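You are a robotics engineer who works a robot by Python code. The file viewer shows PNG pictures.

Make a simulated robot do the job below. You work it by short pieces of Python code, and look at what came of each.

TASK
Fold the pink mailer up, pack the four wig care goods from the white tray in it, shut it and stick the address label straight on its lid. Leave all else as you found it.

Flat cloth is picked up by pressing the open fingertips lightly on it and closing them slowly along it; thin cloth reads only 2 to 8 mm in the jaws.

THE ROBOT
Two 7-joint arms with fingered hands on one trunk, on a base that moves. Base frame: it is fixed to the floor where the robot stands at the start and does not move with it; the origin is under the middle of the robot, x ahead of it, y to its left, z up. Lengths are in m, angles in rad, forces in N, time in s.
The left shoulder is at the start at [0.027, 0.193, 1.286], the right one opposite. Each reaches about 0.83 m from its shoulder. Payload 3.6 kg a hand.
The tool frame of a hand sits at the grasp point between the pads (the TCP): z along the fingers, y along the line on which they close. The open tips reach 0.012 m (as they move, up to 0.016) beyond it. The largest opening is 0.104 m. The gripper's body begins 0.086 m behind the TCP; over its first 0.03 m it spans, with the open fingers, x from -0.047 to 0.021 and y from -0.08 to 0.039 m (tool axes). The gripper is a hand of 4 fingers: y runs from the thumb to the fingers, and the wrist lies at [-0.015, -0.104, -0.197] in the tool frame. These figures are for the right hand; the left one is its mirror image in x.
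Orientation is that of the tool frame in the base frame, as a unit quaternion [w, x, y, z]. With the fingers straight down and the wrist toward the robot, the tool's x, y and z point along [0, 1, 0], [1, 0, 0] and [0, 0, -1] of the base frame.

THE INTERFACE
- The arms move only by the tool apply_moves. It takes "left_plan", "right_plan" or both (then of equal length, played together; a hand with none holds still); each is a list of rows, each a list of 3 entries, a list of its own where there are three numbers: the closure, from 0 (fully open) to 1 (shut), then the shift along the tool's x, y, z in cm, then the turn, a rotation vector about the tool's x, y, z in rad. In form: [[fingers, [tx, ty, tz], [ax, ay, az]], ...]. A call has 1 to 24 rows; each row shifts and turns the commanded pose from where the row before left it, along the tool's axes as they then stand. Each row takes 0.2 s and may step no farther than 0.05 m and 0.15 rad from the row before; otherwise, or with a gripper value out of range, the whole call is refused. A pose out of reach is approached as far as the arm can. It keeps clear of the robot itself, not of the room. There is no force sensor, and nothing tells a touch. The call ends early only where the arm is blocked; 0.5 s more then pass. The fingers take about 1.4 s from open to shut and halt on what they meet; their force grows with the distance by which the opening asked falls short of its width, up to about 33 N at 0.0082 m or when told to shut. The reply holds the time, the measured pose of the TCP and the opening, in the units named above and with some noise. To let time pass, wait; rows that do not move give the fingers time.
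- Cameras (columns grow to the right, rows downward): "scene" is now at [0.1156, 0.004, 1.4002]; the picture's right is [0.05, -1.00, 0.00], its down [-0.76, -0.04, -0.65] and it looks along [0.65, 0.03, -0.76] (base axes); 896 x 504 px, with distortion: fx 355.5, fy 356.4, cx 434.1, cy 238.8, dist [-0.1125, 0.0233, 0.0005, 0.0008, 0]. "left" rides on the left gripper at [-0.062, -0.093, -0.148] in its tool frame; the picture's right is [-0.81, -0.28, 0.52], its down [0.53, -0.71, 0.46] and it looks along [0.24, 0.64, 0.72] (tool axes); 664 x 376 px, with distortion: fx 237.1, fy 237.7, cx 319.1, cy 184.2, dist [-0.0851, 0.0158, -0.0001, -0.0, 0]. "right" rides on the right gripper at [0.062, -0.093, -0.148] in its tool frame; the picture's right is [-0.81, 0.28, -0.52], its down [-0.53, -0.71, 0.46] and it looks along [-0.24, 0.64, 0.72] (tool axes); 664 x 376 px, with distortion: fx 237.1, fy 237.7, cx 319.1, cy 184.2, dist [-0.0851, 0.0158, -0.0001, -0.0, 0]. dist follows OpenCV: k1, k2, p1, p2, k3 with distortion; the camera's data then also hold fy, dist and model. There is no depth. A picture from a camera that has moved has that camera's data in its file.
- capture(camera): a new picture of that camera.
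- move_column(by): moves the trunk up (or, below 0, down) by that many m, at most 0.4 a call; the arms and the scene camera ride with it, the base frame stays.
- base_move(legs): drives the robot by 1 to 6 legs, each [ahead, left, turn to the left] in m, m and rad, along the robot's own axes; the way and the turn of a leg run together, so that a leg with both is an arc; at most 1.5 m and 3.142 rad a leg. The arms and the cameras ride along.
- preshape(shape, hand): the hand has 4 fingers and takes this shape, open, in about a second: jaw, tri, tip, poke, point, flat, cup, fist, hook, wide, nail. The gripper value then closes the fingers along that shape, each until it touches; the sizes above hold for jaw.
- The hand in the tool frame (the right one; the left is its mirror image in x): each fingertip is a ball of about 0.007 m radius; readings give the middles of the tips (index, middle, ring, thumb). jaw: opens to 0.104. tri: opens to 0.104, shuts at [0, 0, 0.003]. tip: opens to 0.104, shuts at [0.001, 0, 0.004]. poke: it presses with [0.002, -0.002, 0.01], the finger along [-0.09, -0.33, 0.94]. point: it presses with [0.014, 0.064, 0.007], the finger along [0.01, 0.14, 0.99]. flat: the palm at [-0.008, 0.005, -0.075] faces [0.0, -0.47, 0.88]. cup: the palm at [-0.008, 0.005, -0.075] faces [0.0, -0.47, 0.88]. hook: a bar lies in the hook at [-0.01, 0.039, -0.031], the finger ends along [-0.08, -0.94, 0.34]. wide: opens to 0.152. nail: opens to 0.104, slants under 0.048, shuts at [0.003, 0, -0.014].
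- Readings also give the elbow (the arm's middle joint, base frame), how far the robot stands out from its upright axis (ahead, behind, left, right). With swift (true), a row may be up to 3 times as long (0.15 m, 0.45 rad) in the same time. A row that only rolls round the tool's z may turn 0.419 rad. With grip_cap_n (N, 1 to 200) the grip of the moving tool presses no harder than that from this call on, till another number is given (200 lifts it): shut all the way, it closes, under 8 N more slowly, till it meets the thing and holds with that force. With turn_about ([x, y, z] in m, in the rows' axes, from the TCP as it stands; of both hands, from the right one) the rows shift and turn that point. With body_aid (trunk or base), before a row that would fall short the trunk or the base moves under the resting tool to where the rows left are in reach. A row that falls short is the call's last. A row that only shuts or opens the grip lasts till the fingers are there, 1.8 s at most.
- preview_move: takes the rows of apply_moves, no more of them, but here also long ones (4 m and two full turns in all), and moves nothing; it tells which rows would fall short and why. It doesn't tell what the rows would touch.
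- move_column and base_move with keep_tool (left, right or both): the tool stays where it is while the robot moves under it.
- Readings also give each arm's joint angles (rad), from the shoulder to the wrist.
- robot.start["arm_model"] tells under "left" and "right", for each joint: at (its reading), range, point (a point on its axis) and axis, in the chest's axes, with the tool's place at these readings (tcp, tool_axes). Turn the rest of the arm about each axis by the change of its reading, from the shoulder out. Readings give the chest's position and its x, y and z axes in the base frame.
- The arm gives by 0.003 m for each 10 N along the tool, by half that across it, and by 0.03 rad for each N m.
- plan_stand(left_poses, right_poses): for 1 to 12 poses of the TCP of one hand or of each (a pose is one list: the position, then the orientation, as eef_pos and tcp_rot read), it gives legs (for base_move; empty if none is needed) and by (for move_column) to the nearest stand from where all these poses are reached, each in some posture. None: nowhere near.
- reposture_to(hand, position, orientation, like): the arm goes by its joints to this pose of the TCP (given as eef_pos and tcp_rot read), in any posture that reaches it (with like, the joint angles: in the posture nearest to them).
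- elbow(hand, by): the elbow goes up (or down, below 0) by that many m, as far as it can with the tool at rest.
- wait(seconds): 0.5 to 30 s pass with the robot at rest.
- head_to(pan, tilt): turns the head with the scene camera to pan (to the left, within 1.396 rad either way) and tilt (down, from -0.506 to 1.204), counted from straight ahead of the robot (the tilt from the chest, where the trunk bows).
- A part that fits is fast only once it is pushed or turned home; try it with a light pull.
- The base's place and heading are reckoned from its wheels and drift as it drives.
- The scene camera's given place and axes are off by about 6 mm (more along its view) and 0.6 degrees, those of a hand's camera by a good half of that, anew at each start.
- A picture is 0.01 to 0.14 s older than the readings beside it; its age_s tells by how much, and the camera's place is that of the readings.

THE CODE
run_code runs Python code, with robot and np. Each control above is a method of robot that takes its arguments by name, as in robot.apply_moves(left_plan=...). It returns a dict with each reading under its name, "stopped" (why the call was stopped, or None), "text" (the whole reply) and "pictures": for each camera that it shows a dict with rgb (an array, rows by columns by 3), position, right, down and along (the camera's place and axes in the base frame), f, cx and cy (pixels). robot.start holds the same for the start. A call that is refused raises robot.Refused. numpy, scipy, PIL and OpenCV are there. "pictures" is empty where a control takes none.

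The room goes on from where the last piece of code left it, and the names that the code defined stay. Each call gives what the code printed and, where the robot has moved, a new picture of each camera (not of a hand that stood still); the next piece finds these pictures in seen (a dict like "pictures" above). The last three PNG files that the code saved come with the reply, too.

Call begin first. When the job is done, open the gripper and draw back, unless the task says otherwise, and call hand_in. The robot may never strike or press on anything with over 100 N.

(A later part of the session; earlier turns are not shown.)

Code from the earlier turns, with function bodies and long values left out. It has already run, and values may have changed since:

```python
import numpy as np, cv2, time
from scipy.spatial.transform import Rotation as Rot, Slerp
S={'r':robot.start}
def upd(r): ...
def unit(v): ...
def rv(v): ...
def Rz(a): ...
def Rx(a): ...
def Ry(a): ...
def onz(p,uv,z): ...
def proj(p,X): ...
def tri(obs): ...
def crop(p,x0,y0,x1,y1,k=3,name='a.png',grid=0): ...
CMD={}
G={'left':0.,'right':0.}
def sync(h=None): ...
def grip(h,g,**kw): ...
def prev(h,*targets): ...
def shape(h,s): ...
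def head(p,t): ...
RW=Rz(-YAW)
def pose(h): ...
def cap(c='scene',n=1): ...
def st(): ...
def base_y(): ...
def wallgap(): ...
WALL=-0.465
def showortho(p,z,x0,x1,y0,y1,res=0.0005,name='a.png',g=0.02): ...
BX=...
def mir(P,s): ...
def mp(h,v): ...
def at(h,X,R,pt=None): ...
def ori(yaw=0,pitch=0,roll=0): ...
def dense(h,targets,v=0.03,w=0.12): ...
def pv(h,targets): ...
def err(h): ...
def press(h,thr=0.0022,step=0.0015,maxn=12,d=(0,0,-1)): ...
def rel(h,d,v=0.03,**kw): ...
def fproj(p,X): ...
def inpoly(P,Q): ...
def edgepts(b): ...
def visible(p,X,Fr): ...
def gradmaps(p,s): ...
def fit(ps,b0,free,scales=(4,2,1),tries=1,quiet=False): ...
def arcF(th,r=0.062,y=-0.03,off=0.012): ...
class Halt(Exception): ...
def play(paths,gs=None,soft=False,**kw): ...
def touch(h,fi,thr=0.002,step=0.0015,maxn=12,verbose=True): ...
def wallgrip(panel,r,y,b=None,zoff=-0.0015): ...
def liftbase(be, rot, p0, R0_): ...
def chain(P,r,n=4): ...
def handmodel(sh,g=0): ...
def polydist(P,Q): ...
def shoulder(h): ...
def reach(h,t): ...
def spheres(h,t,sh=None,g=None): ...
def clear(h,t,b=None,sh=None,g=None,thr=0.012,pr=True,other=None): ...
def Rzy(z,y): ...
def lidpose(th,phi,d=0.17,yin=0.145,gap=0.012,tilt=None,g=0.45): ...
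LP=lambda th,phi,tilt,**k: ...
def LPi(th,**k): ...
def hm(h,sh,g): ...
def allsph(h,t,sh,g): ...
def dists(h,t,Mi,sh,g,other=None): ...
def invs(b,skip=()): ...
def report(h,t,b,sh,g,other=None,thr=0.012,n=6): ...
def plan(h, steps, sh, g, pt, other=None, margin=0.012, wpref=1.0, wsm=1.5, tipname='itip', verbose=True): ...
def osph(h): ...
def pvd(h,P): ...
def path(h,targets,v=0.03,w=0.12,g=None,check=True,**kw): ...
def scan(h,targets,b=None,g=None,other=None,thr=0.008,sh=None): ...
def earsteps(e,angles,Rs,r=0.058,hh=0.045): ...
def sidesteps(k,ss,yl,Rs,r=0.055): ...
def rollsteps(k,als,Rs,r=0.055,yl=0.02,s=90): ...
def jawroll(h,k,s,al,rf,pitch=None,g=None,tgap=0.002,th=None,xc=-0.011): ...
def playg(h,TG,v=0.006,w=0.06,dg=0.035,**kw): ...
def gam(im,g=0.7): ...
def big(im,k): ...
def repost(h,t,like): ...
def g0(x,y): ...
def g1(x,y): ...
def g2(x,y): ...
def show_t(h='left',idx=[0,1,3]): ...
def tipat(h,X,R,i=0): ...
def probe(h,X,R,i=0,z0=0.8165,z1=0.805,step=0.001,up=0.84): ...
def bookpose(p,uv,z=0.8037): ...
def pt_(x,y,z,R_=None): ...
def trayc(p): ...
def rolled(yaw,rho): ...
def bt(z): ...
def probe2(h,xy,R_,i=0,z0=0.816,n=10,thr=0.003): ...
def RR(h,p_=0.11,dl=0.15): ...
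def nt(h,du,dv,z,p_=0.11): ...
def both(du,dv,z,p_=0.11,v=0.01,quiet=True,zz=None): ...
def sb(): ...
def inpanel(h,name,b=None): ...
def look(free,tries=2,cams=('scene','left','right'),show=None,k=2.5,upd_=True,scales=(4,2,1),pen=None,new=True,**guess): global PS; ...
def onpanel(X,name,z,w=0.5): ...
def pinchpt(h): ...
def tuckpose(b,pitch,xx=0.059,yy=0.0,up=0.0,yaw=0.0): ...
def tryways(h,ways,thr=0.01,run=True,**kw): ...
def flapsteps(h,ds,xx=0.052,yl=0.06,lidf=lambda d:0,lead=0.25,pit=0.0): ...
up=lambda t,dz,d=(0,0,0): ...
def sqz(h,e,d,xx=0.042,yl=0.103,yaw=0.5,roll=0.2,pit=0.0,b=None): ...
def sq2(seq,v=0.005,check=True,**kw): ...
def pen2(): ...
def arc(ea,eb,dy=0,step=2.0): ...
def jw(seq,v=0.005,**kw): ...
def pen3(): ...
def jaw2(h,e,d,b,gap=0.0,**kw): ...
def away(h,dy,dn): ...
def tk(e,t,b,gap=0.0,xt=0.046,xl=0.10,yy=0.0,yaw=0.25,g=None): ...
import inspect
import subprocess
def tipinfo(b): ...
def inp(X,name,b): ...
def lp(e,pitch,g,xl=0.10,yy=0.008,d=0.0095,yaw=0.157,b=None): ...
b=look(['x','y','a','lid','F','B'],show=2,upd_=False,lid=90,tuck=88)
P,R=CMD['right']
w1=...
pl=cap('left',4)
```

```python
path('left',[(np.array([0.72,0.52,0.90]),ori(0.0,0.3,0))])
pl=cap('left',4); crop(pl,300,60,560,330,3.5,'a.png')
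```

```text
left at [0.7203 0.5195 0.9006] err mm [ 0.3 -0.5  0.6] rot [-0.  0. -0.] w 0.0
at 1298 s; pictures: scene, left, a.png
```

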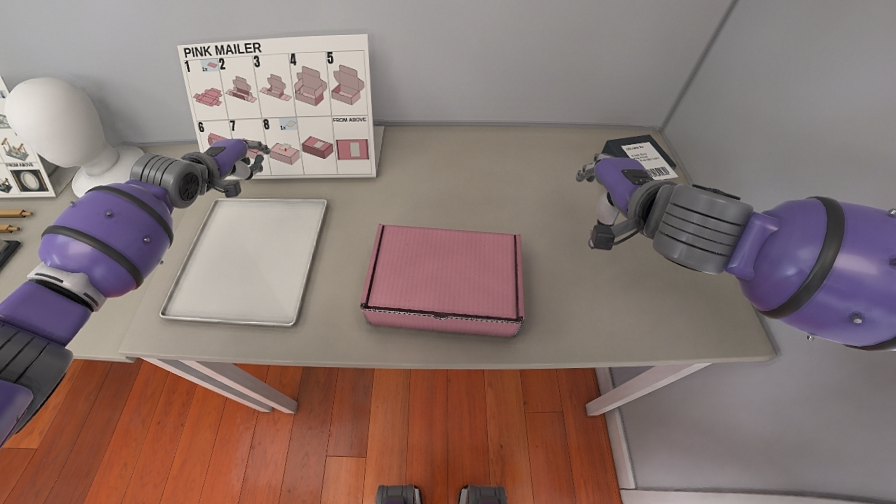

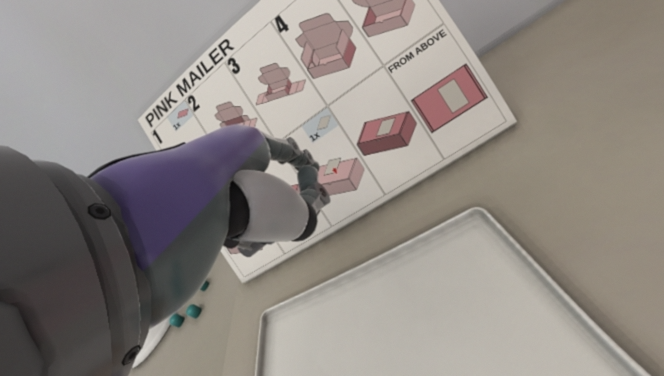

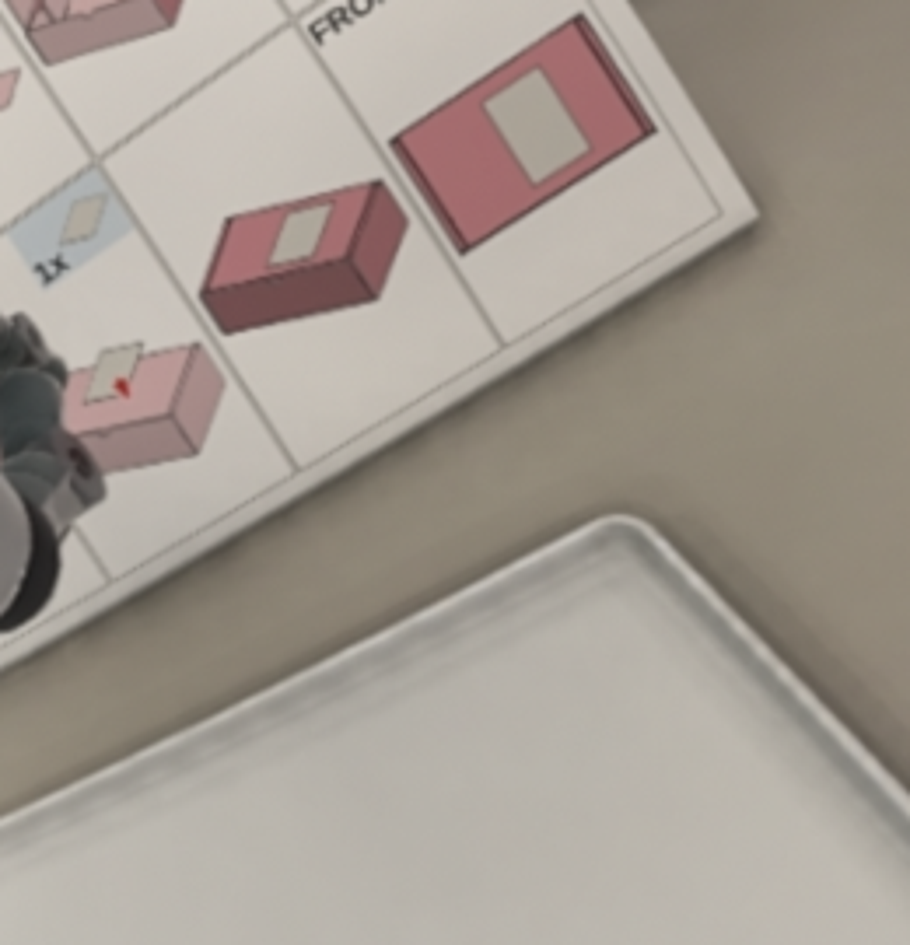

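```python
import cv2
from PIL import Image
def und(p,uv):
    K=np.array([[p['f'],0,p['cx']],[0,p.get('fy',p['f']),p['cy']],[0,0,1]])
    return cv2.undistortPoints(np.array(uv,float).reshape(-1,1,2),K,np.array(p['dist'],float),P=K).reshape(-1,2)
c2=lambda a:np.array(a,float)/3.5+[300,60]-0.5+0.5/3.5
bo=und(pl,c2([(390,140),(583,13),(657,130),(462,254)])); la=und(pl,c2([(483,101),(540,65),(590,148),(534,187)]))
H=cv2.getPerspectiveTransform(bo.astype('f4'),np.array([(-127,82),(127,82),(127,-82),(-127,-82)],'f4'))
L=cv2.perspectiveTransform(la.reshape(-1,1,2),H).reshape(-1,2); print(L,L.mean(0))
K=np.array([[pl['f'],0,pl['cx']],[0,pl['fy'],pl['cy']],[0,0,1]])
ud=cv2.undistort(np.ascontiguousarray(pl['rgb']).astype('uint8'),K,np.array(pl['dist'],float))
H2=np.array([[2.2,0,1400],[0,-2.2,420],[0,0,1]])@H
Image.fromarray(cv2.warpPerspective(ud,H2,(1800,800),flags=cv2.INTER_CUBIC)).save('a.png')
```

```text
[[-16.8574  59.6024]
 [ 57.0335  58.2878]
 [ 54.7415 -57.1657]
 [-19.9703 -60.3969]] [18.7368  0.0819]
at 1298 s; pictures: a.png
```

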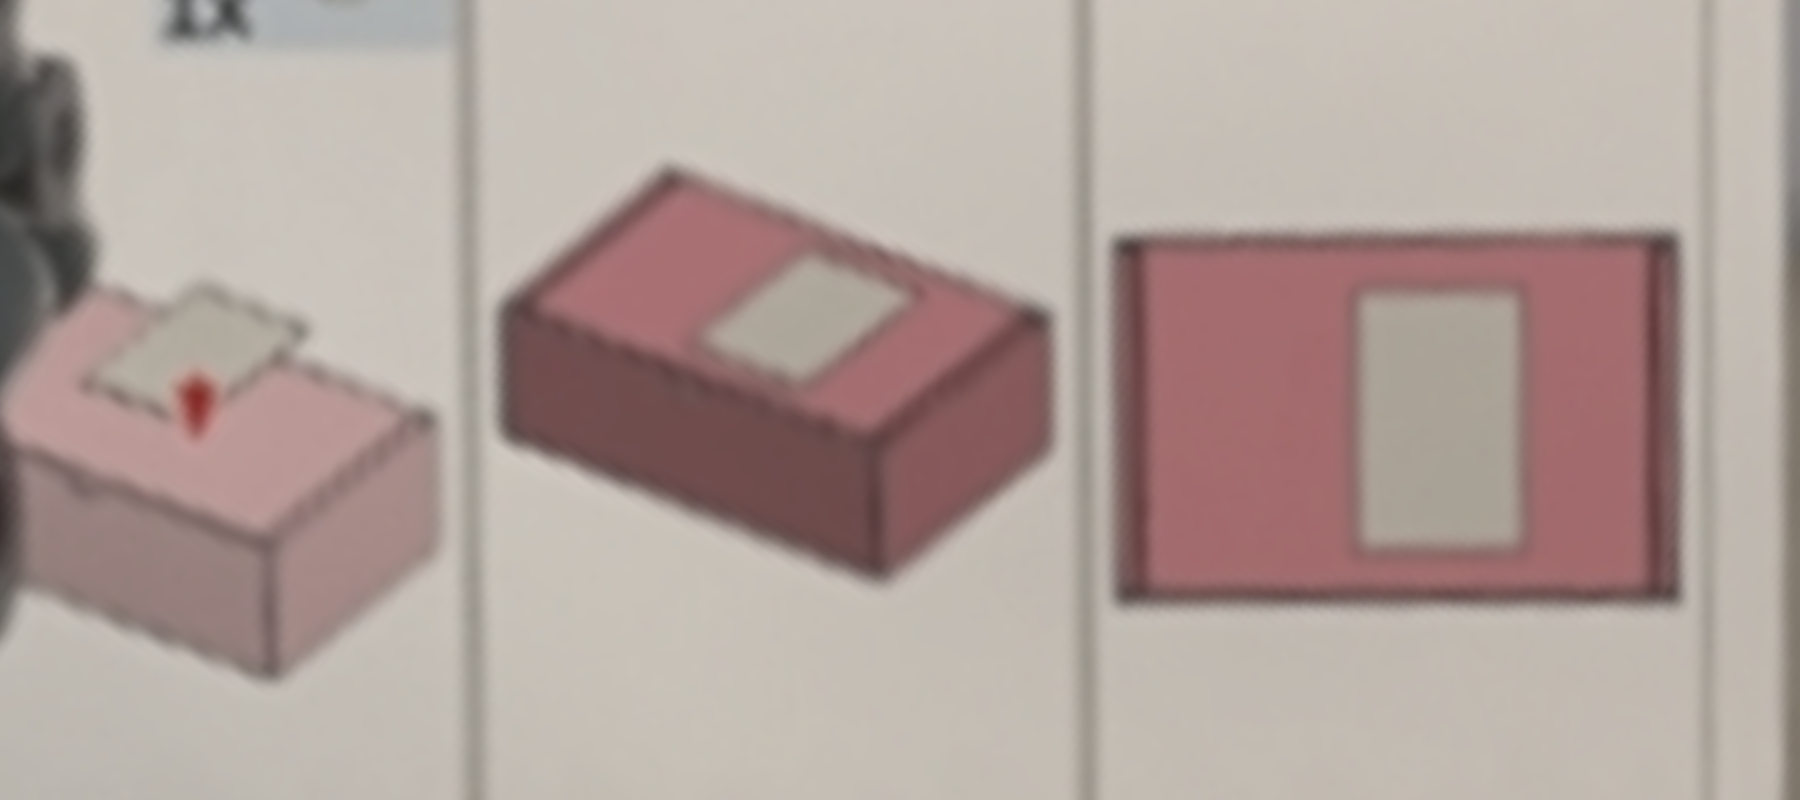

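```python
am=robot.start['arm_model']['right']
print(am if not isinstance(am,dict) else {k:(v if k!='joints' else [(j['at'],j['range']) for j in v]) for k,v in am.items()})
print(subprocess.run("grep -n '^def ' h*.py | cut -c1-130",shell=True,capture_output=True,text=True).stdout)
```

```text
{'at': [0.8491, 0.53233, -0.43092, 2.33944, 0.5147, -2.00783, 0.74089], 'range': [[-1.15192, 2.96706], [-0.40143, 2.56563], [-2.56563, 2.56563], [0.03491, 2.51327], [-2.86234, 2.86234], [-2.00713, 2.00713], [-3.00197, 3.00197]], 'point': [[0.02, -0.1246, 0.0], [0.02, -0.1926, 0.0], [0.0805, -0.2401, -0.0533], [0.2439, -0.3405, -0.1618], [0.2818, -0.2875, -0.0904], [0.3006, -0.1677, 0.0634], [0.3432, -0.1677, 0.0286]], 'axis': [[0.0, -1.0, 0.0], [-0.6606, 0.0, -0.7507], [0.6468, -0.5076, -0.5692], [-0.0703, -0.7829, 0.6182], [0.0963, 0.6115, 0.7853], [0.4276, -0.7379, 0.5222], [0.7736, -0.0001, -0.6336]], 'slides': [False, False, False, False, False, False, False], 'tcp': [0.4488, -0.1527, -0.1035], 'tool_axes': [[0.0001, 1.0, 0.0], [0.9716, -0.0001, 0.2365], [0.2365, 0.0, -0.9716]]}
h.py:7:def q2R(q): return Rot.from_quat([q[1],q[2],q[3],q[0]]).as_matrix()
h.py:8:def R2q(R):
h.py:10:def upd(r):
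h.py:12:def pose(h):
h.py:14:def unit(v):
h.py:16:def rv(v): return Rot.from_rotvec(v).as_matrix()
h.py:17:def Rz(a): return rv([0,0,a])
h.py:18:def Rx(a): return rv([a,0,0])
h.py:19:def Ry(a): return rv([0,a,0])
h.py:21:def Kd(p): return np.array([[p['f'],0,p['cx']],[0,p['fy'],p['cy']],[0,0,1.]]), np.array(p['dist'],float)
h.py:22:def camR(p): return np.array([p['right'],p['down'],p['along']]).T
h.py:23:def ray(p,uv):
h.py:28:def onz(p,uv,z):
h.py:31:def proj(p,X):
h.py:35:def tri(obs):
h.py:41:def crop(p,x0,y0,x1,y1,k=3,name='a.png',grid=0):
h.py:50:def cap(c='scene'):
h.py:53:def st():
h10.py:4:def play(paths,gs=None,soft=False,**kw):
h11.py:2:def touch(h,fi,thr=0.002,step=0.0015,maxn=12,verbose=True):
h12.py:2:def chain(P,r,n=4):
h12.py:9:def handmodel(sh,g=0):
h12.py:28:def polydist(P,Q):
h12.py:34:def shoulder(h):
h12.py:37:def reach(h,t): return float(np.linalg.norm(t[0]+t[1]@mp(h,(-0.015,-0.104,-0.197))-shoulder(h)))
h12.py:38:def spheres(h,t,sh=None,g=None):
h12.py:41:def clear(h,t,b=None,sh=None,g=None,thr=0.012,pr=True,other=None):
h12.py:53:def Rzy(z,y):
h13.py:3:def hm(h,sh,g):
h13.py:9:def allsph(h,t,sh,g):
h13.py:12:def dists(h,t,Mi,sh,g,other=None):
h13.py:19:def invs(b,skip=()): return {n:np.linalg.inv(M) for n,M in frames(b).items() if n not in skip}
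h13.py:20:def report(h,t,b,sh,g,other=None,thr=0.012,n=6):
h13.py:25:def plan(h,steps,sh,g,pt,other=None,margin=0.012,wpref=1.0,wsm=1.5,tipname='itip',verbose=True):
h13.py:44:def osph(h): return allsph(h,pose(h),S['r'][h+'_shape'],G[h])
h13.py:45:def look(free,tries=2,cams=('scene','left','right'),show=None,k=2.5,upd_=True,scales=(4,2,1),**guess):
h14.py:2:def pvd(h,P):
h14.py:8:def path(h,targets,v=0.03,w=0.12,g=None,check=True,**kw):
h14.py:13:def scan(h,targets,b=None,g=None,other=None,thr=0.008,sh=None):
h15.py:2:def jawroll(h,k,s,al,rf,pitch=None,g=None,tgap=0.002,th=None,xc=-0.011):
h15.py:10:def playg(h,TG,v=0.006,w=0.06,dg=0.03,**kw):
h16.py:2:def playg(h,TG,v=0.006,w=0.06,dg=0.035,**kw):
h17.py:2:def repost(h,t,like):
h18.py:1:def fit(ps,b0,free,pen=None,scales=(4,2,1),tries=1,quiet=False):
h18.py:23:def look(free,tries=2,cams=('scene','left','right'),show=None,k=2.5,upd_=True,scales=(4,2,1),pen=None,new=True,**guess):
h18.py:30:def onpanel(X,name,z,w=0.5):
h2.py:4:def sync(h=None):
h2.py:6:def interp(p0,R0_,p1,R1,n):
h2.py:9:def nsteps(p0,Ra,p1,Rb,v,w):
h2.py:11:def torows(start,path,gs):
h2.py:16:def play(paths,gs=None,quiet=False,**kw):
h2.py:34:def go(left=None,right=None,gl=None,gr=None,v=0.035,w=0.12,**kw):
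h2.py:42:def grip(h,g,**kw):
h2.py:44:def prev(h,*targets):
h2.py:47:def shape(h,s):
h2.py:49:def head(p,t):
h3.py:3:def pose(h):
h3.py:6:def wp(p,c=None):
h3.py:12:def applycal(q,cal=None):
h3.py:19:def cap(c='scene',n=1):
h3.py:25:def sn(c): return wp(seen[c],c)
h3.py:26:def st():
h3.py:32:def tips(h):
h4.py:3:def base_y(): 
h4.py:5:def wallgap(): return base_y()-S['r']['stands out'][3]-WALL
h4.py:6:def play(paths,gs=None,quiet=False,chunk=24,**kw):
h5.py:2:def ortho(p,z,x0=0.33,x1=1.0,y0=-0.42,y1=0.35,res=0.001):
h5.py:10:def pink(im):
h6.py:2:def undist_view(p,target,fov=0.6,size=500,up=(0,0,1)):
h6.py:7:def samp(p,Pw,shape_):
h6.py:13:def planeview(p,o,eu,ev,u0,u1,v0,v1,res=0.0004,g=0.02):
h7.py:4:def T4(R=np.eye(3),t=(0,0,0)):
h7.py:6:def frames(b):
h7.py:19:def rect(L,w): return [(0,-w),(L,-w),(L,w),(0,w)]
h7.py:20:def mir(P,s): return [(x,s*y) for x,y in P]
h7.py:26:def ppt(name,x,y,z=0,b=None): return (frames(b or BX)[name]@[x,y,z,1])[:3]
h7.py:27:def overlay(p,b=None,box=None,k=3,name='a.png',only=None,extra=(),gam=0.8):
h7.py:48:def mp(h,v): return np.array(v,float)*([-1,1,1] if h=='left' else [1,1,1])
h7.py:50:def at(h,X,R,pt=None):
h7.py:53:def ori(yaw=0,pitch=0,roll=0): return Rz(yaw)@Ry(-pitch)@Rx(roll)@R0
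h7.py:54:def dense(h,targets,v=0.03,w=0.12):
h7.py:59:def path(h,targets,v=0.03,w=0.12,g=None,**kw): return play({h:dense(h,targets,v,w)},{h:g},**kw)
h7.py:60:def pv(h,targets):
h8.py:2:def err(h): return pose(h)[0]-CMD[h][0]
h8.py:3:def press(h,thr=0.0022,step=0.0015,maxn=12,d=(0,0,-1)):
h8.py:10:def rel(h,d,v=0.03,**kw): return path(h,[(CMD[h][0]+np.array(d,float),CMD[h][1])],v=v,**kw)
h9.py:4:def fproj(p,X):
h9.py:10:def inpoly(P,Q):
h9.py:23:def edgepts(b):
h9.py:25:def visible(p,X,Fr):
h9.py:33:def gradmaps(p,s):
h9.py:44:def fit(ps,b0,free,scales=(4,2,1),tries=1,quiet=False):
at 1298 s; pictures: none, as the robot has not moved
```

```python
src='''
from scipy.optimize import least_squares
def chest(r=None):
    r=r or S['r']; return RW@np.array(r['chest position']), RW@np.array(r['chest axes']).T
def fk(h,q,ch=None,full=False):
    am=robot.start['arm_model'][h]; P=np.array(am['point'],float); A=np.array(am['axis'],float); A/=np.linalg.norm(A,axis=1)[:,None]
    Rc=np.eye(3); tc=np.zeros(3); pts=[]
    for i in range(7):
        pts.append(Rc@P[i]+tc)
        Ri=rv(A[i]*(q[i]-am['at'][i])); ti=P[i]-Ri@P[i]
        tc=Rc@ti+tc; Rc=Rc@Ri
    p=Rc@np.array(am['tcp'])+tc; R=Rc@np.array(am['tool_axes']).T
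    c,C=ch or chest()
    if full: return c+C@p,C@R,np.array(pts)@C.T+c
    return c+C@p,C@R
def ik(h,t,q0,ch=None,wq=0.003):
    rg=np.array(robot.start['arm_model'][h]['range']); ch=ch or chest(); q0=np.clip(q0,rg[:,0]+.06,rg[:,1]-.06)
    def f(q):
        p,R=fk(h,q,ch); return np.r_[(p-t[0])*3,Rot.from_matrix(R@t[1].T).as_rotvec(),wq*(q-q0)]
    r=least_squares(f,q0,bounds=(rg[:,0]+.05,rg[:,1]-.05)); return r.x,float(np.linalg.norm(r.fun[:6]))
def palmup(yaw,tilt=0,roll=0):
    return Rz(yaw)@Ry(tilt)@Rx(roll)@Rzy([1,0,0],[0,0,-1])
'''
open('h19.py','w').write(src); exec(src)
for h in('left','right'): print(fk(h,S['r'][h+'_joint angles'])[0],pose(h)[0], fk(h,S['r'][h+'_joint angles'],full=True)[2][3], RW@S['r'][h+'_elbow'])
print(WALL, base_y())
for t in [(np.array([0.745,-0.335,0.873]),palmup(0.0)),(np.array([0.745,-0.335,0.873]),palmup(0.2)),(np.array([0.66,-0.2,0.95]),palmup(0.0))]:
    sols=[]
    for i in range(25):
        rg=np.array(robot.start['arm_model']['right']['range']); q0=rg[:,0]+np.random.rand(7)*(rg[:,1]-rg[:,0]); q0[:4]=[1.0,0.6,-0.7,1.2]+np.random.randn(4)*0.3
        q,e=ik('right',t,q0)
        if e<0.01: sols.append(q)
    print(t[0],reach('right',t),len(sols))
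    for q in sols[:8]: print('  ',np.round(q,2),np.round(fk('right',q,full=True)[2][3],3))
```

```text
[0.719  0.5191 0.8989] [0.7203 0.5195 0.9006] [0.2757 0.552  1.1015] [0.2745 0.5554 1.1024]
[ 0.5764 -0.0809  0.9768] [ 0.5778 -0.0803  0.9775] [ 0.251  -0.3251  1.1862] [ 0.2504 -0.3258  1.1886]
-0.465 0.14518858754563316
[ 0.745 -0.335  0.873] 0.5775465742364281 25
   [ 1.31  0.85 -1.93  0.78  1.09  0.15 -2.42] [ 0.336 -0.264  1.167]
   [ 1.1   0.86 -1.43  0.78 -0.51  0.09 -1.16] [ 0.316 -0.266  1.142]
   [ 0.74  0.58 -0.14  0.78 -1.99  0.5  -0.7 ] [ 0.293 -0.217  1.068]
   [ 0.76  0.38  0.37  0.78  0.82 -0.68  2.23] [ 0.309 -0.175  1.052]
   [ 1.01  0.85 -1.2   0.78  2.06 -0.14  2.4 ] [ 0.308 -0.264  1.129]
   [ 0.88  0.79 -0.83  0.78 -1.51  0.25 -0.58] [ 0.298 -0.255  1.108]
   [ 1.12  0.86 -1.47  0.78 -0.36  0.09 -1.27] [ 0.317 -0.267  1.144]
   [ 1.26  0.86 -1.81  0.78  0.85  0.12 -2.26] [ 0.331 -0.266  1.161]
[ 0.745 -0.335  0.873] 0.5977419053416925 24
   [ 1.07  0.76 -1.23  0.46 -0.43  0.48 -1.53] [ 0.331 -0.243  1.128]
   [ 1.21  0.77 -1.78  0.46  0.24  0.47 -1.77] [ 0.341 -0.244  1.143]
   [ 0.91  0.51  0.22  0.46  1.2  -0.76  1.81] [ 0.331 -0.207  1.092]
   [ 1.27  0.75 -2.03  0.46  0.53  0.49 -1.87] [ 0.347 -0.242  1.149]
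   [ 0.91  0.49  0.31  0.46  1.13 -0.78  1.8 ] [ 0.332 -0.204  1.091]
   [ 0.98  0.72 -0.81  0.46  2.23 -0.53  1.75] [ 0.325 -0.238  1.115]
   [ 1.25  0.34  1.93  0.46  2.81  0.93 -1.8 ] [ 0.378 -0.179  1.126]
   [ 1.25  0.34  1.93  0.46  2.81  0.93 -1.8 ] [ 0.378 -0.179  1.126]
[ 0.66 -0.2   0.95] 0.4185183115799423 19
   [ 0.45  1.   -0.58  1.8   0.28 -0.68 -2.27] [ 0.205 -0.303  1.113]
   [ 0.36  0.91 -0.42  1.8  -2.81  0.72  0.71] [ 0.194 -0.287  1.089]
   [ 1.    1.18 -1.34  1.8   0.09 -0.62 -1.73] [ 0.247 -0.326  1.185]
   [ 0.31  0.8  -0.28  1.8  -2.78  0.76  0.54] [ 0.186 -0.268  1.065]
   [ 0.29  0.25  0.23  1.8   0.4  -0.99  2.95] [ 0.187 -0.131  0.986]
   [ 0.29  0.25  0.23  1.8   0.4  -0.99  2.95] [ 0.187 -0.131  0.986]
   [ 0.55  1.07 -0.73  1.8   0.24 -0.66 -2.13] [ 0.214 -0.312  1.132]
   [ 0.27  0.39  0.11  1.8  -2.73  0.93 -0.01] [ 0.179 -0.17   0.999]
at 1298 s; pictures: none, as the robot has not moved
```

```python
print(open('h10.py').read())
q0=np.array(S['r']['right_joint angles'])
t1=(np.array([0.66,-0.12,0.98]),palmup(0.0,0.2))
q1,e=ik('right',t1,np.array([0.7,0.8,-0.9,1.9,0.1,-0.7,-2.0])); print(np.round(q1,2),e,reach('right',t1))
WAY=[]
for s in np.linspace(0,1,9)[1:]:
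    q=q0+(q1-q0)*s; p,R,pts=fk('right',q,full=True); p=p+[0,0,0.04*np.sin(np.pi*s)]; WAY.append((p,R))
    sp=allsph('right',(p,R),'jaw',0.1)
    print(np.round(p,3),np.round(R[:,2],2),np.round(pts[3],3),'min z',round((sp[:,2]-sp[:,3]).min(),3),'y',round((sp[:,1]-sp[:,3]).min(),3),round((sp[:,1]+sp[:,3]).max(),3))
print(prev('right',*WAY))
```

```text
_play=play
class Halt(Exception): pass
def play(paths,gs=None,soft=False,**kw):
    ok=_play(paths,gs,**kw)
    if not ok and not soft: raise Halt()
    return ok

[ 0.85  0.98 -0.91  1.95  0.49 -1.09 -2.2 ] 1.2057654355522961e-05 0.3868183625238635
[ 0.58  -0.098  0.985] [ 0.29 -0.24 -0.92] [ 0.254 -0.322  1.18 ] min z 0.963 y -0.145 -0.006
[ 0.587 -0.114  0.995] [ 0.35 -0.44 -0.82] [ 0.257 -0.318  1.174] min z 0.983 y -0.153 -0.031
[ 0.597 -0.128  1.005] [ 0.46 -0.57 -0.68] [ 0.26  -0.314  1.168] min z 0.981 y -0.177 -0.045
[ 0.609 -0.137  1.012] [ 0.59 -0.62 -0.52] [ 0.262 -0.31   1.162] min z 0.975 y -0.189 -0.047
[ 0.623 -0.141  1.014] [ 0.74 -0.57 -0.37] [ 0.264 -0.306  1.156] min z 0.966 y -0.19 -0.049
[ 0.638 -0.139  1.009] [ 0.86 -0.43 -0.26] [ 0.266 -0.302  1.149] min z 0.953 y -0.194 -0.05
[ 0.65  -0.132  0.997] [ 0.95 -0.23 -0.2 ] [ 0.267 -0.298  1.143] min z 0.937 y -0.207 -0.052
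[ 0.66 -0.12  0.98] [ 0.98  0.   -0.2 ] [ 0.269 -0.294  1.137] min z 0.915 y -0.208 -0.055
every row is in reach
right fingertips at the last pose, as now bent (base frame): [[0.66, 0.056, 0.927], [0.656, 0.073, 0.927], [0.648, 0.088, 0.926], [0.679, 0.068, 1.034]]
at 1298 s; pictures: scene
```

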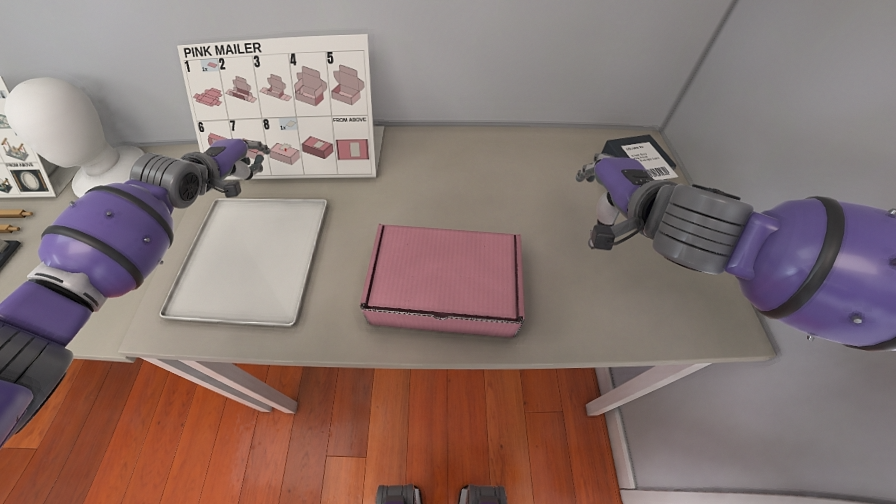

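```python
path('right',WAY)
st(); print(wallgap())
head(-0.5,0.75)
ps=cap('scene',4); u=proj(ps,np.array([0.80,-0.32,0.873])); print(u); u=np.ravel(u).astype(int)
crop(ps,u[0]-70,u[1]-55,u[0]+70,u[1]+55,7,'a.png')
```

```text
right at [ 0.6584 -0.1207  0.9803] err mm [-1.6 -0.7  0.3] rot [-0.001  0.005 -0.006] w 0.0931
left [0.7202 0.5192 0.9003] y [0.96 0.   0.29] z [ 0.29 -0.   -0.96] w 0.0 point q [0.764, 0.808, -0.572, 1.272, 0.709, -0.546, 0.274] elb [0.279 0.553 1.105]
right [ 0.6584 -0.1207  0.9803] y [-0.2  -0.   -0.98] z [ 0.98 -0.01 -0.2 ] w 0.0931 jaw q [1.634, 1.051, -1.908, 1.951, 0.499, -0.881, -1.724] elb [ 0.317 -0.303  1.247]
t 1307.6 stopped None out [0.676, 0.26, 0.486, 0.522]
0.08818858754563313
[[479.4663 199.4727]]
at 1309 s; pictures: scene, right, a.png
```

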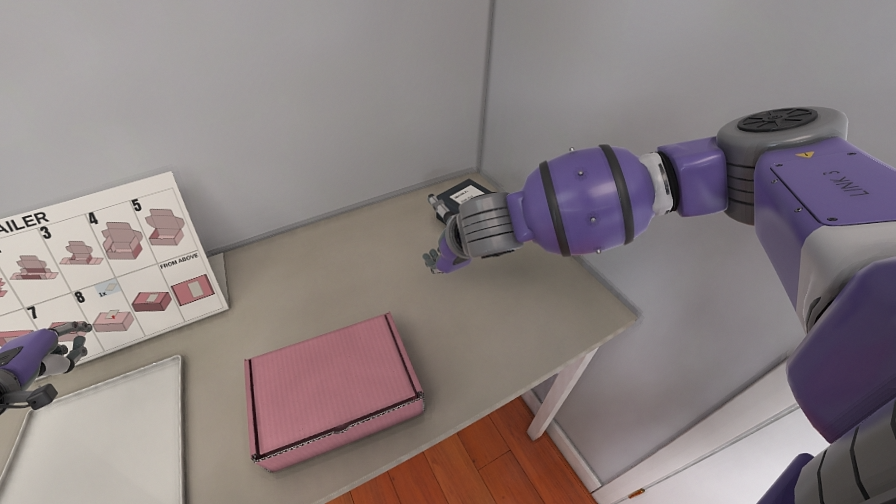

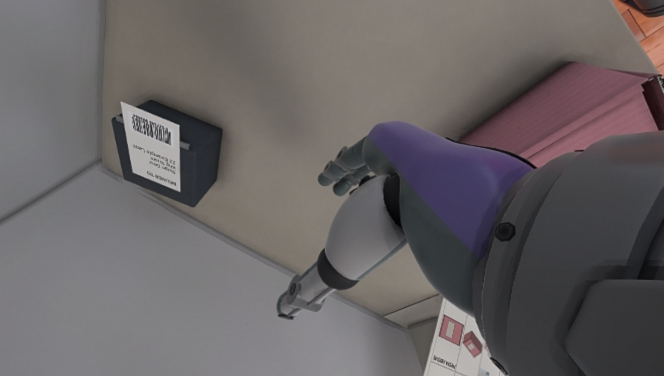

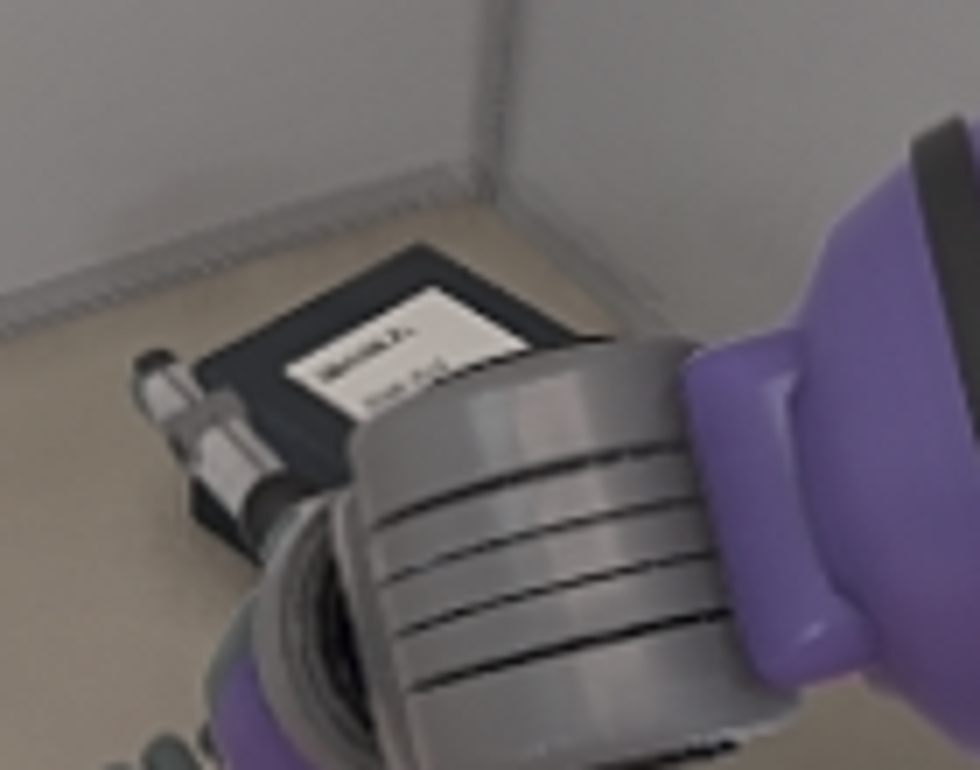

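```python
V=[cap('right',4)]
grip('right',0.5)
path('right',[(np.array([0.78,-0.17,0.93]),palmup(0.0,0.2))]); V.append(cap('right',4)); print(wallgap())
path('right',[(np.array([0.69,-0.25,0.90]),palmup(0.0,0.1))]); V.append(cap('right',4)); print(wallgap())
for p,n in zip(V,'abc'):
    u=np.ravel(proj(p,np.array([0.80,-0.32,0.86]))).astype(int); print(u,p['position'])
    crop(p,max(u[0]-100,0),u[1]-100,max(u[0]-100,0)+200,u[1]+100,4.5,n+'.png',grid=20)
```

```text
right at [ 0.6584 -0.1207  0.9803] err mm [-1.6 -0.7  0.3] rot [-0.001  0.005 -0.006] w 0.05
right at [ 0.7761 -0.1701  0.9306] err mm [-3.9 -0.1  0.6] rot [-0.001  0.005 -0.006] w 0.0513
0.1471885875456332
right at [ 0.6875 -0.2514  0.9021] err mm [-2.5 -1.4  2.1] rot [-0.001  0.002 -0.003] w 0.0513
0.087119746652004
[154 140] [ 0.5313 -0.1815  1.0994]
[185 105] [ 0.6505 -0.2323  1.049 ]
[224 210] [ 0.5494 -0.3134  1.0077]
at 1314 s; pictures: scene, right, a.png, b.png, c.png
```

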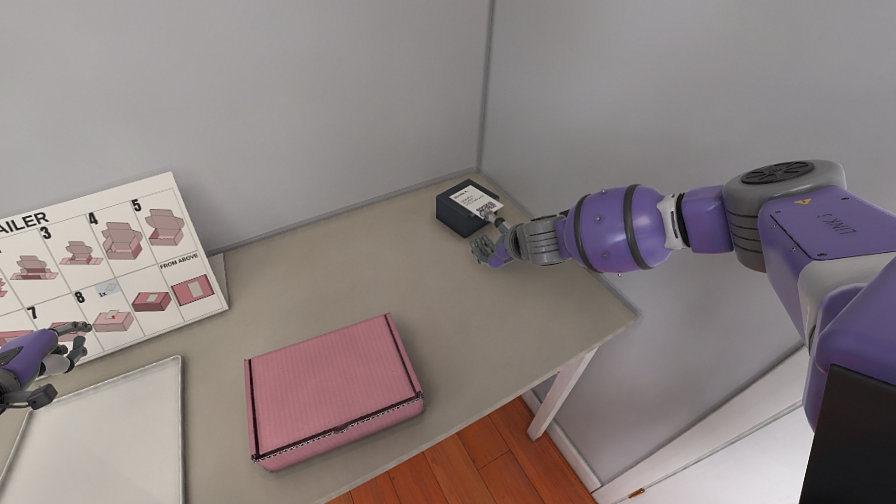

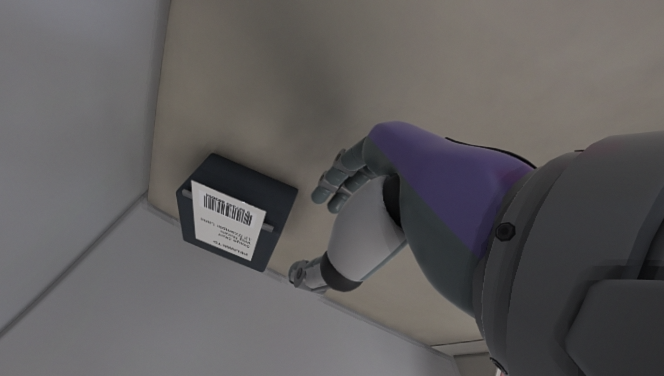

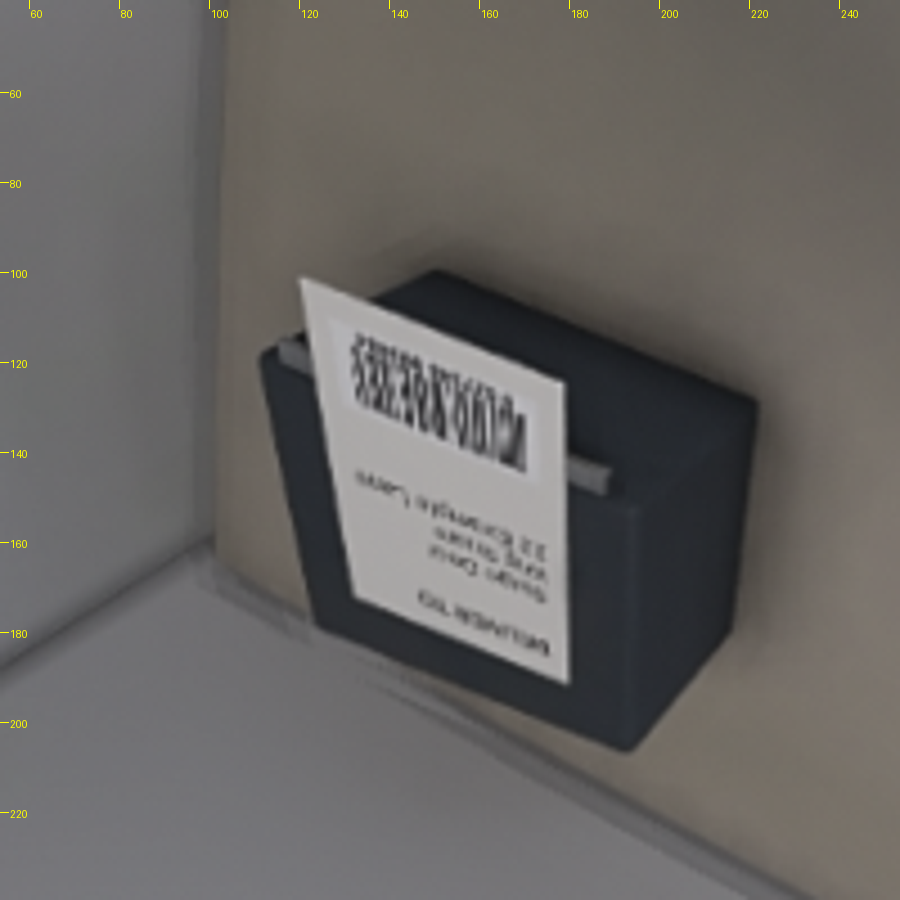

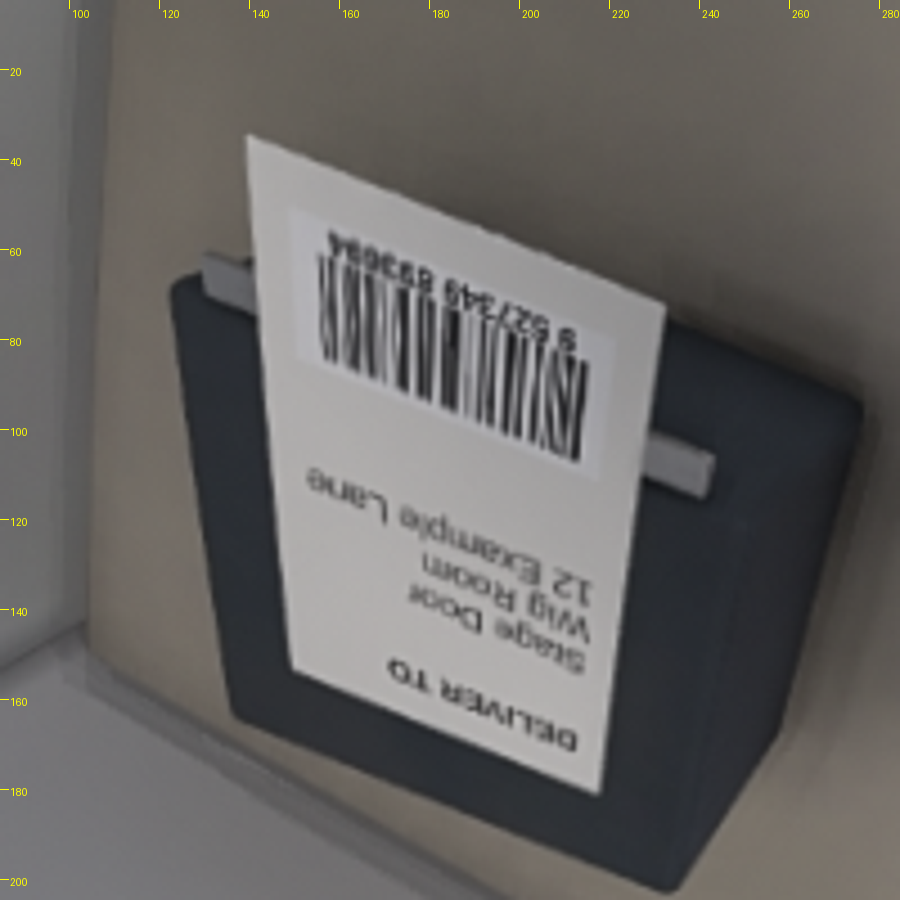

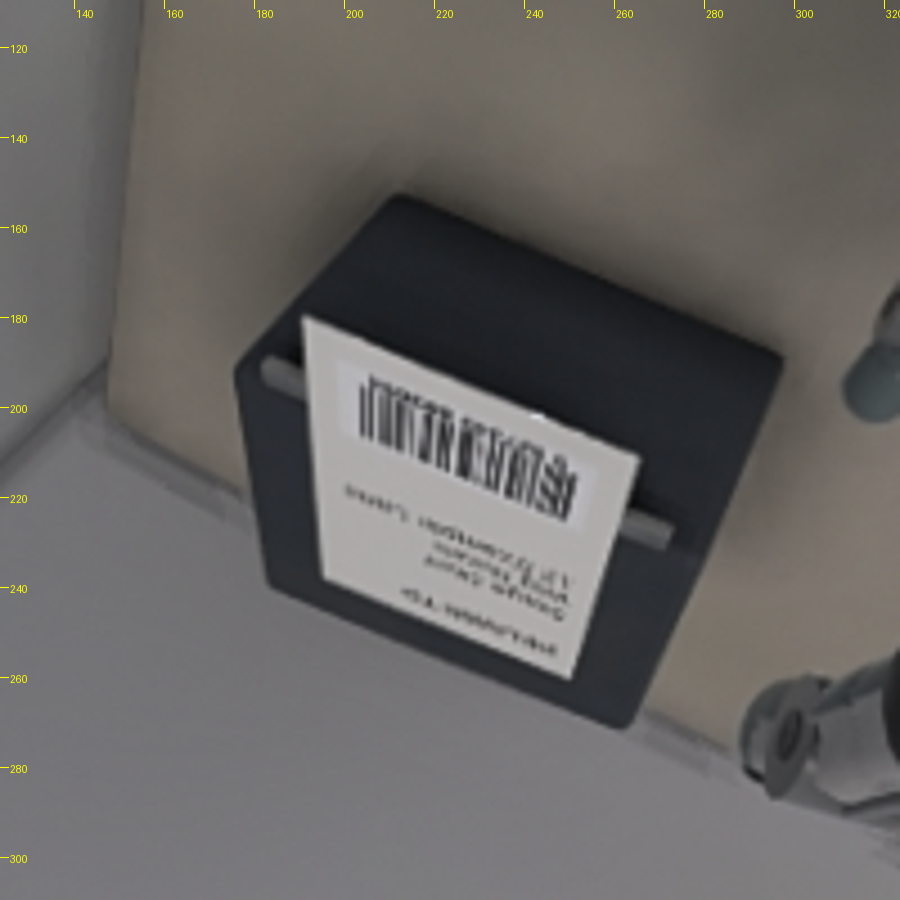

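```python
offs=[(54,40),(85,5),(124,110)]
def cp(i,uv): return (np.array(uv,float)+0.5)/4.5-0.5+offs[i]
obs={'NR':[(300,277),(247,134),(303,315)],'NL':[(565,383),(667,305),(640,457)],'FL':[(569,684),(599,794),(571,679)],'FR':[(355,597),(293,668),(325,577)],
 'barR':[(280,340),(205,252),(263,356)],'barL':[(611,467),(715,453),(674,524)],'dNR':[(259,355),(168,288),(234,368)],'dNL':[(637,510),(745,520),(703,558)],'dFL':[(630,752),(672,896),(627,731)],'dFR':[(315,626),(232,717),(268,586)],'bNL':[(759,400),(865,402),(783,358)]}
LC={}
for k,o in obs.items():
    r=tri([(V[i],cp(i,o[i])) for i in range(3)]); X=r[0] if isinstance(r,tuple) else r; LC[k]=X
    print(k,np.round(X,4),[np.round(np.ravel(proj(V[i],X))-cp(i,o[i]),1).tolist() for i in range(3)])
N_=(LC['NR']+LC['NL'])/2; F_=(LC['FR']+LC['FL'])/2; print('near',N_,'far',F_,'len',np.linalg.norm(F_-N_),'w',np.linalg.norm(LC['NR']-LC['NL']),np.linalg.norm(LC['FR']-LC['FL']),'ang',np.arctan2(*(F_-N_)[1::-1]),np.arctan2(*(LC['NL']-LC['NR'])[1::-1])-np.pi/2)
ax=unit(F_-N_); print({k:round(float((X-N_)@ax),4) for k,X in LC.items()})
```

```text
NR [ 0.7543 -0.3603  0.8763] [[-0.5, -0.4], [0.5, 0.7], [0.2, 0.1]]
NL [ 0.7366 -0.2865  0.8761] [[-0.4, -0.1], [0.6, 0.3], [-0.0, -0.1]]
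FL [ 0.8466 -0.2601  0.8772] [[-0.4, -0.1], [0.7, 0.4], [-0.1, -0.1]]
FR [ 0.8637 -0.3334  0.8774] [[-0.4, -0.4], [0.8, 0.5], [-0.2, 0.1]]
barR [ 0.7817 -0.367   0.8735] [[-0.6, -0.7], [0.6, 0.9], [0.2, 0.2]]
barL [ 0.7567 -0.2698  0.8731] [[-0.4, 0.0], [0.7, 0.2], [-0.1, -0.1]]
dNR [ 0.7925 -0.3729  0.8737] [[-0.7, -0.0], [1.1, 0.2], [-0.0, -0.0]]
dNL [ 0.7649 -0.2592  0.873 ] [[-0.0, -0.4], [1.4, 0.4], [-1.1, 0.3]]
dFL [ 0.8667 -0.2342  0.8751] [[-0.3, 0.2], [0.9, -0.2], [-0.4, -0.1]]
dFR [ 0.8942 -0.3476  0.8753] [[-0.4, -0.1], [0.6, 0.2], [-0.0, -0.0]]
bNL [ 0.7642 -0.2591  0.8031] [[-0.5, 0.0], [0.5, 0.3], [0.1, -0.3]]
near [ 0.7454 -0.3234  0.8762] far [ 0.8551 -0.2968  0.8773] len 0.11288789106918844 w 0.07583571245131925 0.07528262735777161 ang 0.238096550475803 0.23653538437590438
{'NR': -0.0001, 'NL': 0.0001, 'FL': 0.1132, 'FR': 0.1125, 'barR': 0.025, 'barL': 0.0236, 'dNR': 0.034, 'dNL': 0.034, 'dFL': 0.1389, 'dFR': 0.1388, 'bNL': 0.0326}
at 1314 s; pictures: none, as the robot has not moved
```

```python
path('left',[(np.array([0.66,0.48,1.04]),ori(-0.2,0.4,0))])
path('right',[(np.array([0.69,-0.22,1.02]),palmup(0.05,0.1))])
upd(robot.move_column(by=-0.09)); sync(); st(); print(shoulder('right'),wallgap())
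grip('right',1.0); print('jaw shut',S['r']['right_fingertips'],S['r']['right_width'])
shape('right','tri'); print('tri open',S['r']['right_fingertips']); G['right']=0
grip('right',0.7); print('tri .7',S['r']['right_fingertips'],S['r']['right_width'])
grip('right',1.0); print('tri shut',S['r']['right_fingertips'],S['r']['right_width'])
p=cap('right',2); crop(p,240,130,400,300,5,'a.png')
for yaw in (0.09,):
    t=(np.array([0.752,-0.322,0.876]),palmup(yaw,0)); q,e=ik('right',t,np.array(S['r']['right_joint angles'])); print(np.round(q,2),e,reach('right',t))
print('wall',[np.round(onz(V[2],np.array(u,float),0.799),3) for u in [(170,10),(160,100),(148,195)]])
```

```text
left at [0.6595 0.4794 1.0386] err mm [-0.5 -0.6 -1.4] rot [0.002 0.002 0.007] w 0.0
right at [ 0.6886 -0.2198  1.0211] err mm [-1.4  0.2  1.1] rot [-0.001  0.006 -0.007] w 0.0513
left [0.6598 0.4814 0.9513] y [ 0.9  -0.18  0.39] z [ 0.38 -0.08 -0.92] w 0.0 point q [0.593, 1.234, -0.202, 1.977, 0.874, -0.646, 0.422] elb [0.223 0.628 1.079]
right [ 0.6888 -0.22    0.9308] y [-0.11 -0.01 -0.99] z [ 0.99  0.05 -0.11] w 0.0514 jaw q [1.365, 1.368, -1.246, 1.958, 0.661, -0.686, -2.201] elb [ 0.26  -0.346  1.136]
t 1319.5 stopped None out [0.612, 0.26, 0.559, 0.56]
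[ 0.1817 -0.048   1.1847] 0.0501885875456331
right at [ 0.6879 -0.2198  0.9307] err mm [-0.9  0.1 -0.1] rot [ 0.002 -0.002 -0.   ] w 0.0001
jaw shut [[0.0058, 0.0047, 0.0039], [-0.0114, 0.004, 0.0033], [-0.0271, 0.0031, 0.0003], [0.0003, -0.0044, 0.0012]] 0.0001
tri open [[0.0084, 0.0552, 0.0036], [-0.0089, 0.0559, 0.0051], [-0.0252, -0.0086, -0.0537], [0.0008, -0.0524, 0.0036]]
right at [ 0.6879 -0.2198  0.9306] err mm [-0.9  0.1 -0.2] rot [ 0.002 -0.     0.002] w 0.0292
tri .7 [[0.0081, 0.0199, 0.0037], [-0.0085, 0.02, 0.003], [-0.0255, -0.0063, -0.0562], [0.0008, -0.0189, 0.0015]] 0.0292
right at [ 0.6879 -0.2199  0.9306] err mm [-0.9  0.1 -0.2] rot [ 0.002 -0.     0.002] w 0.0
tri shut [[0.0087, 0.0032, 0.0038], [-0.0088, 0.0029, 0.0038], [-0.0252, -0.0072, -0.0549], [-0.0003, -0.0073, 0.0034]] 0.0
[ 1.44  1.22 -1.44  1.34  1.27 -0.19 -2.92] 0.00014906765899778612 0.5074596664110889
wall [array([[ 0.665, -0.452,  0.799]]), array([[ 0.767, -0.449,  0.799]]), array([[ 0.989, -0.452,  0.799]])]
at 1327 s; pictures: scene, right, left, a.png
```

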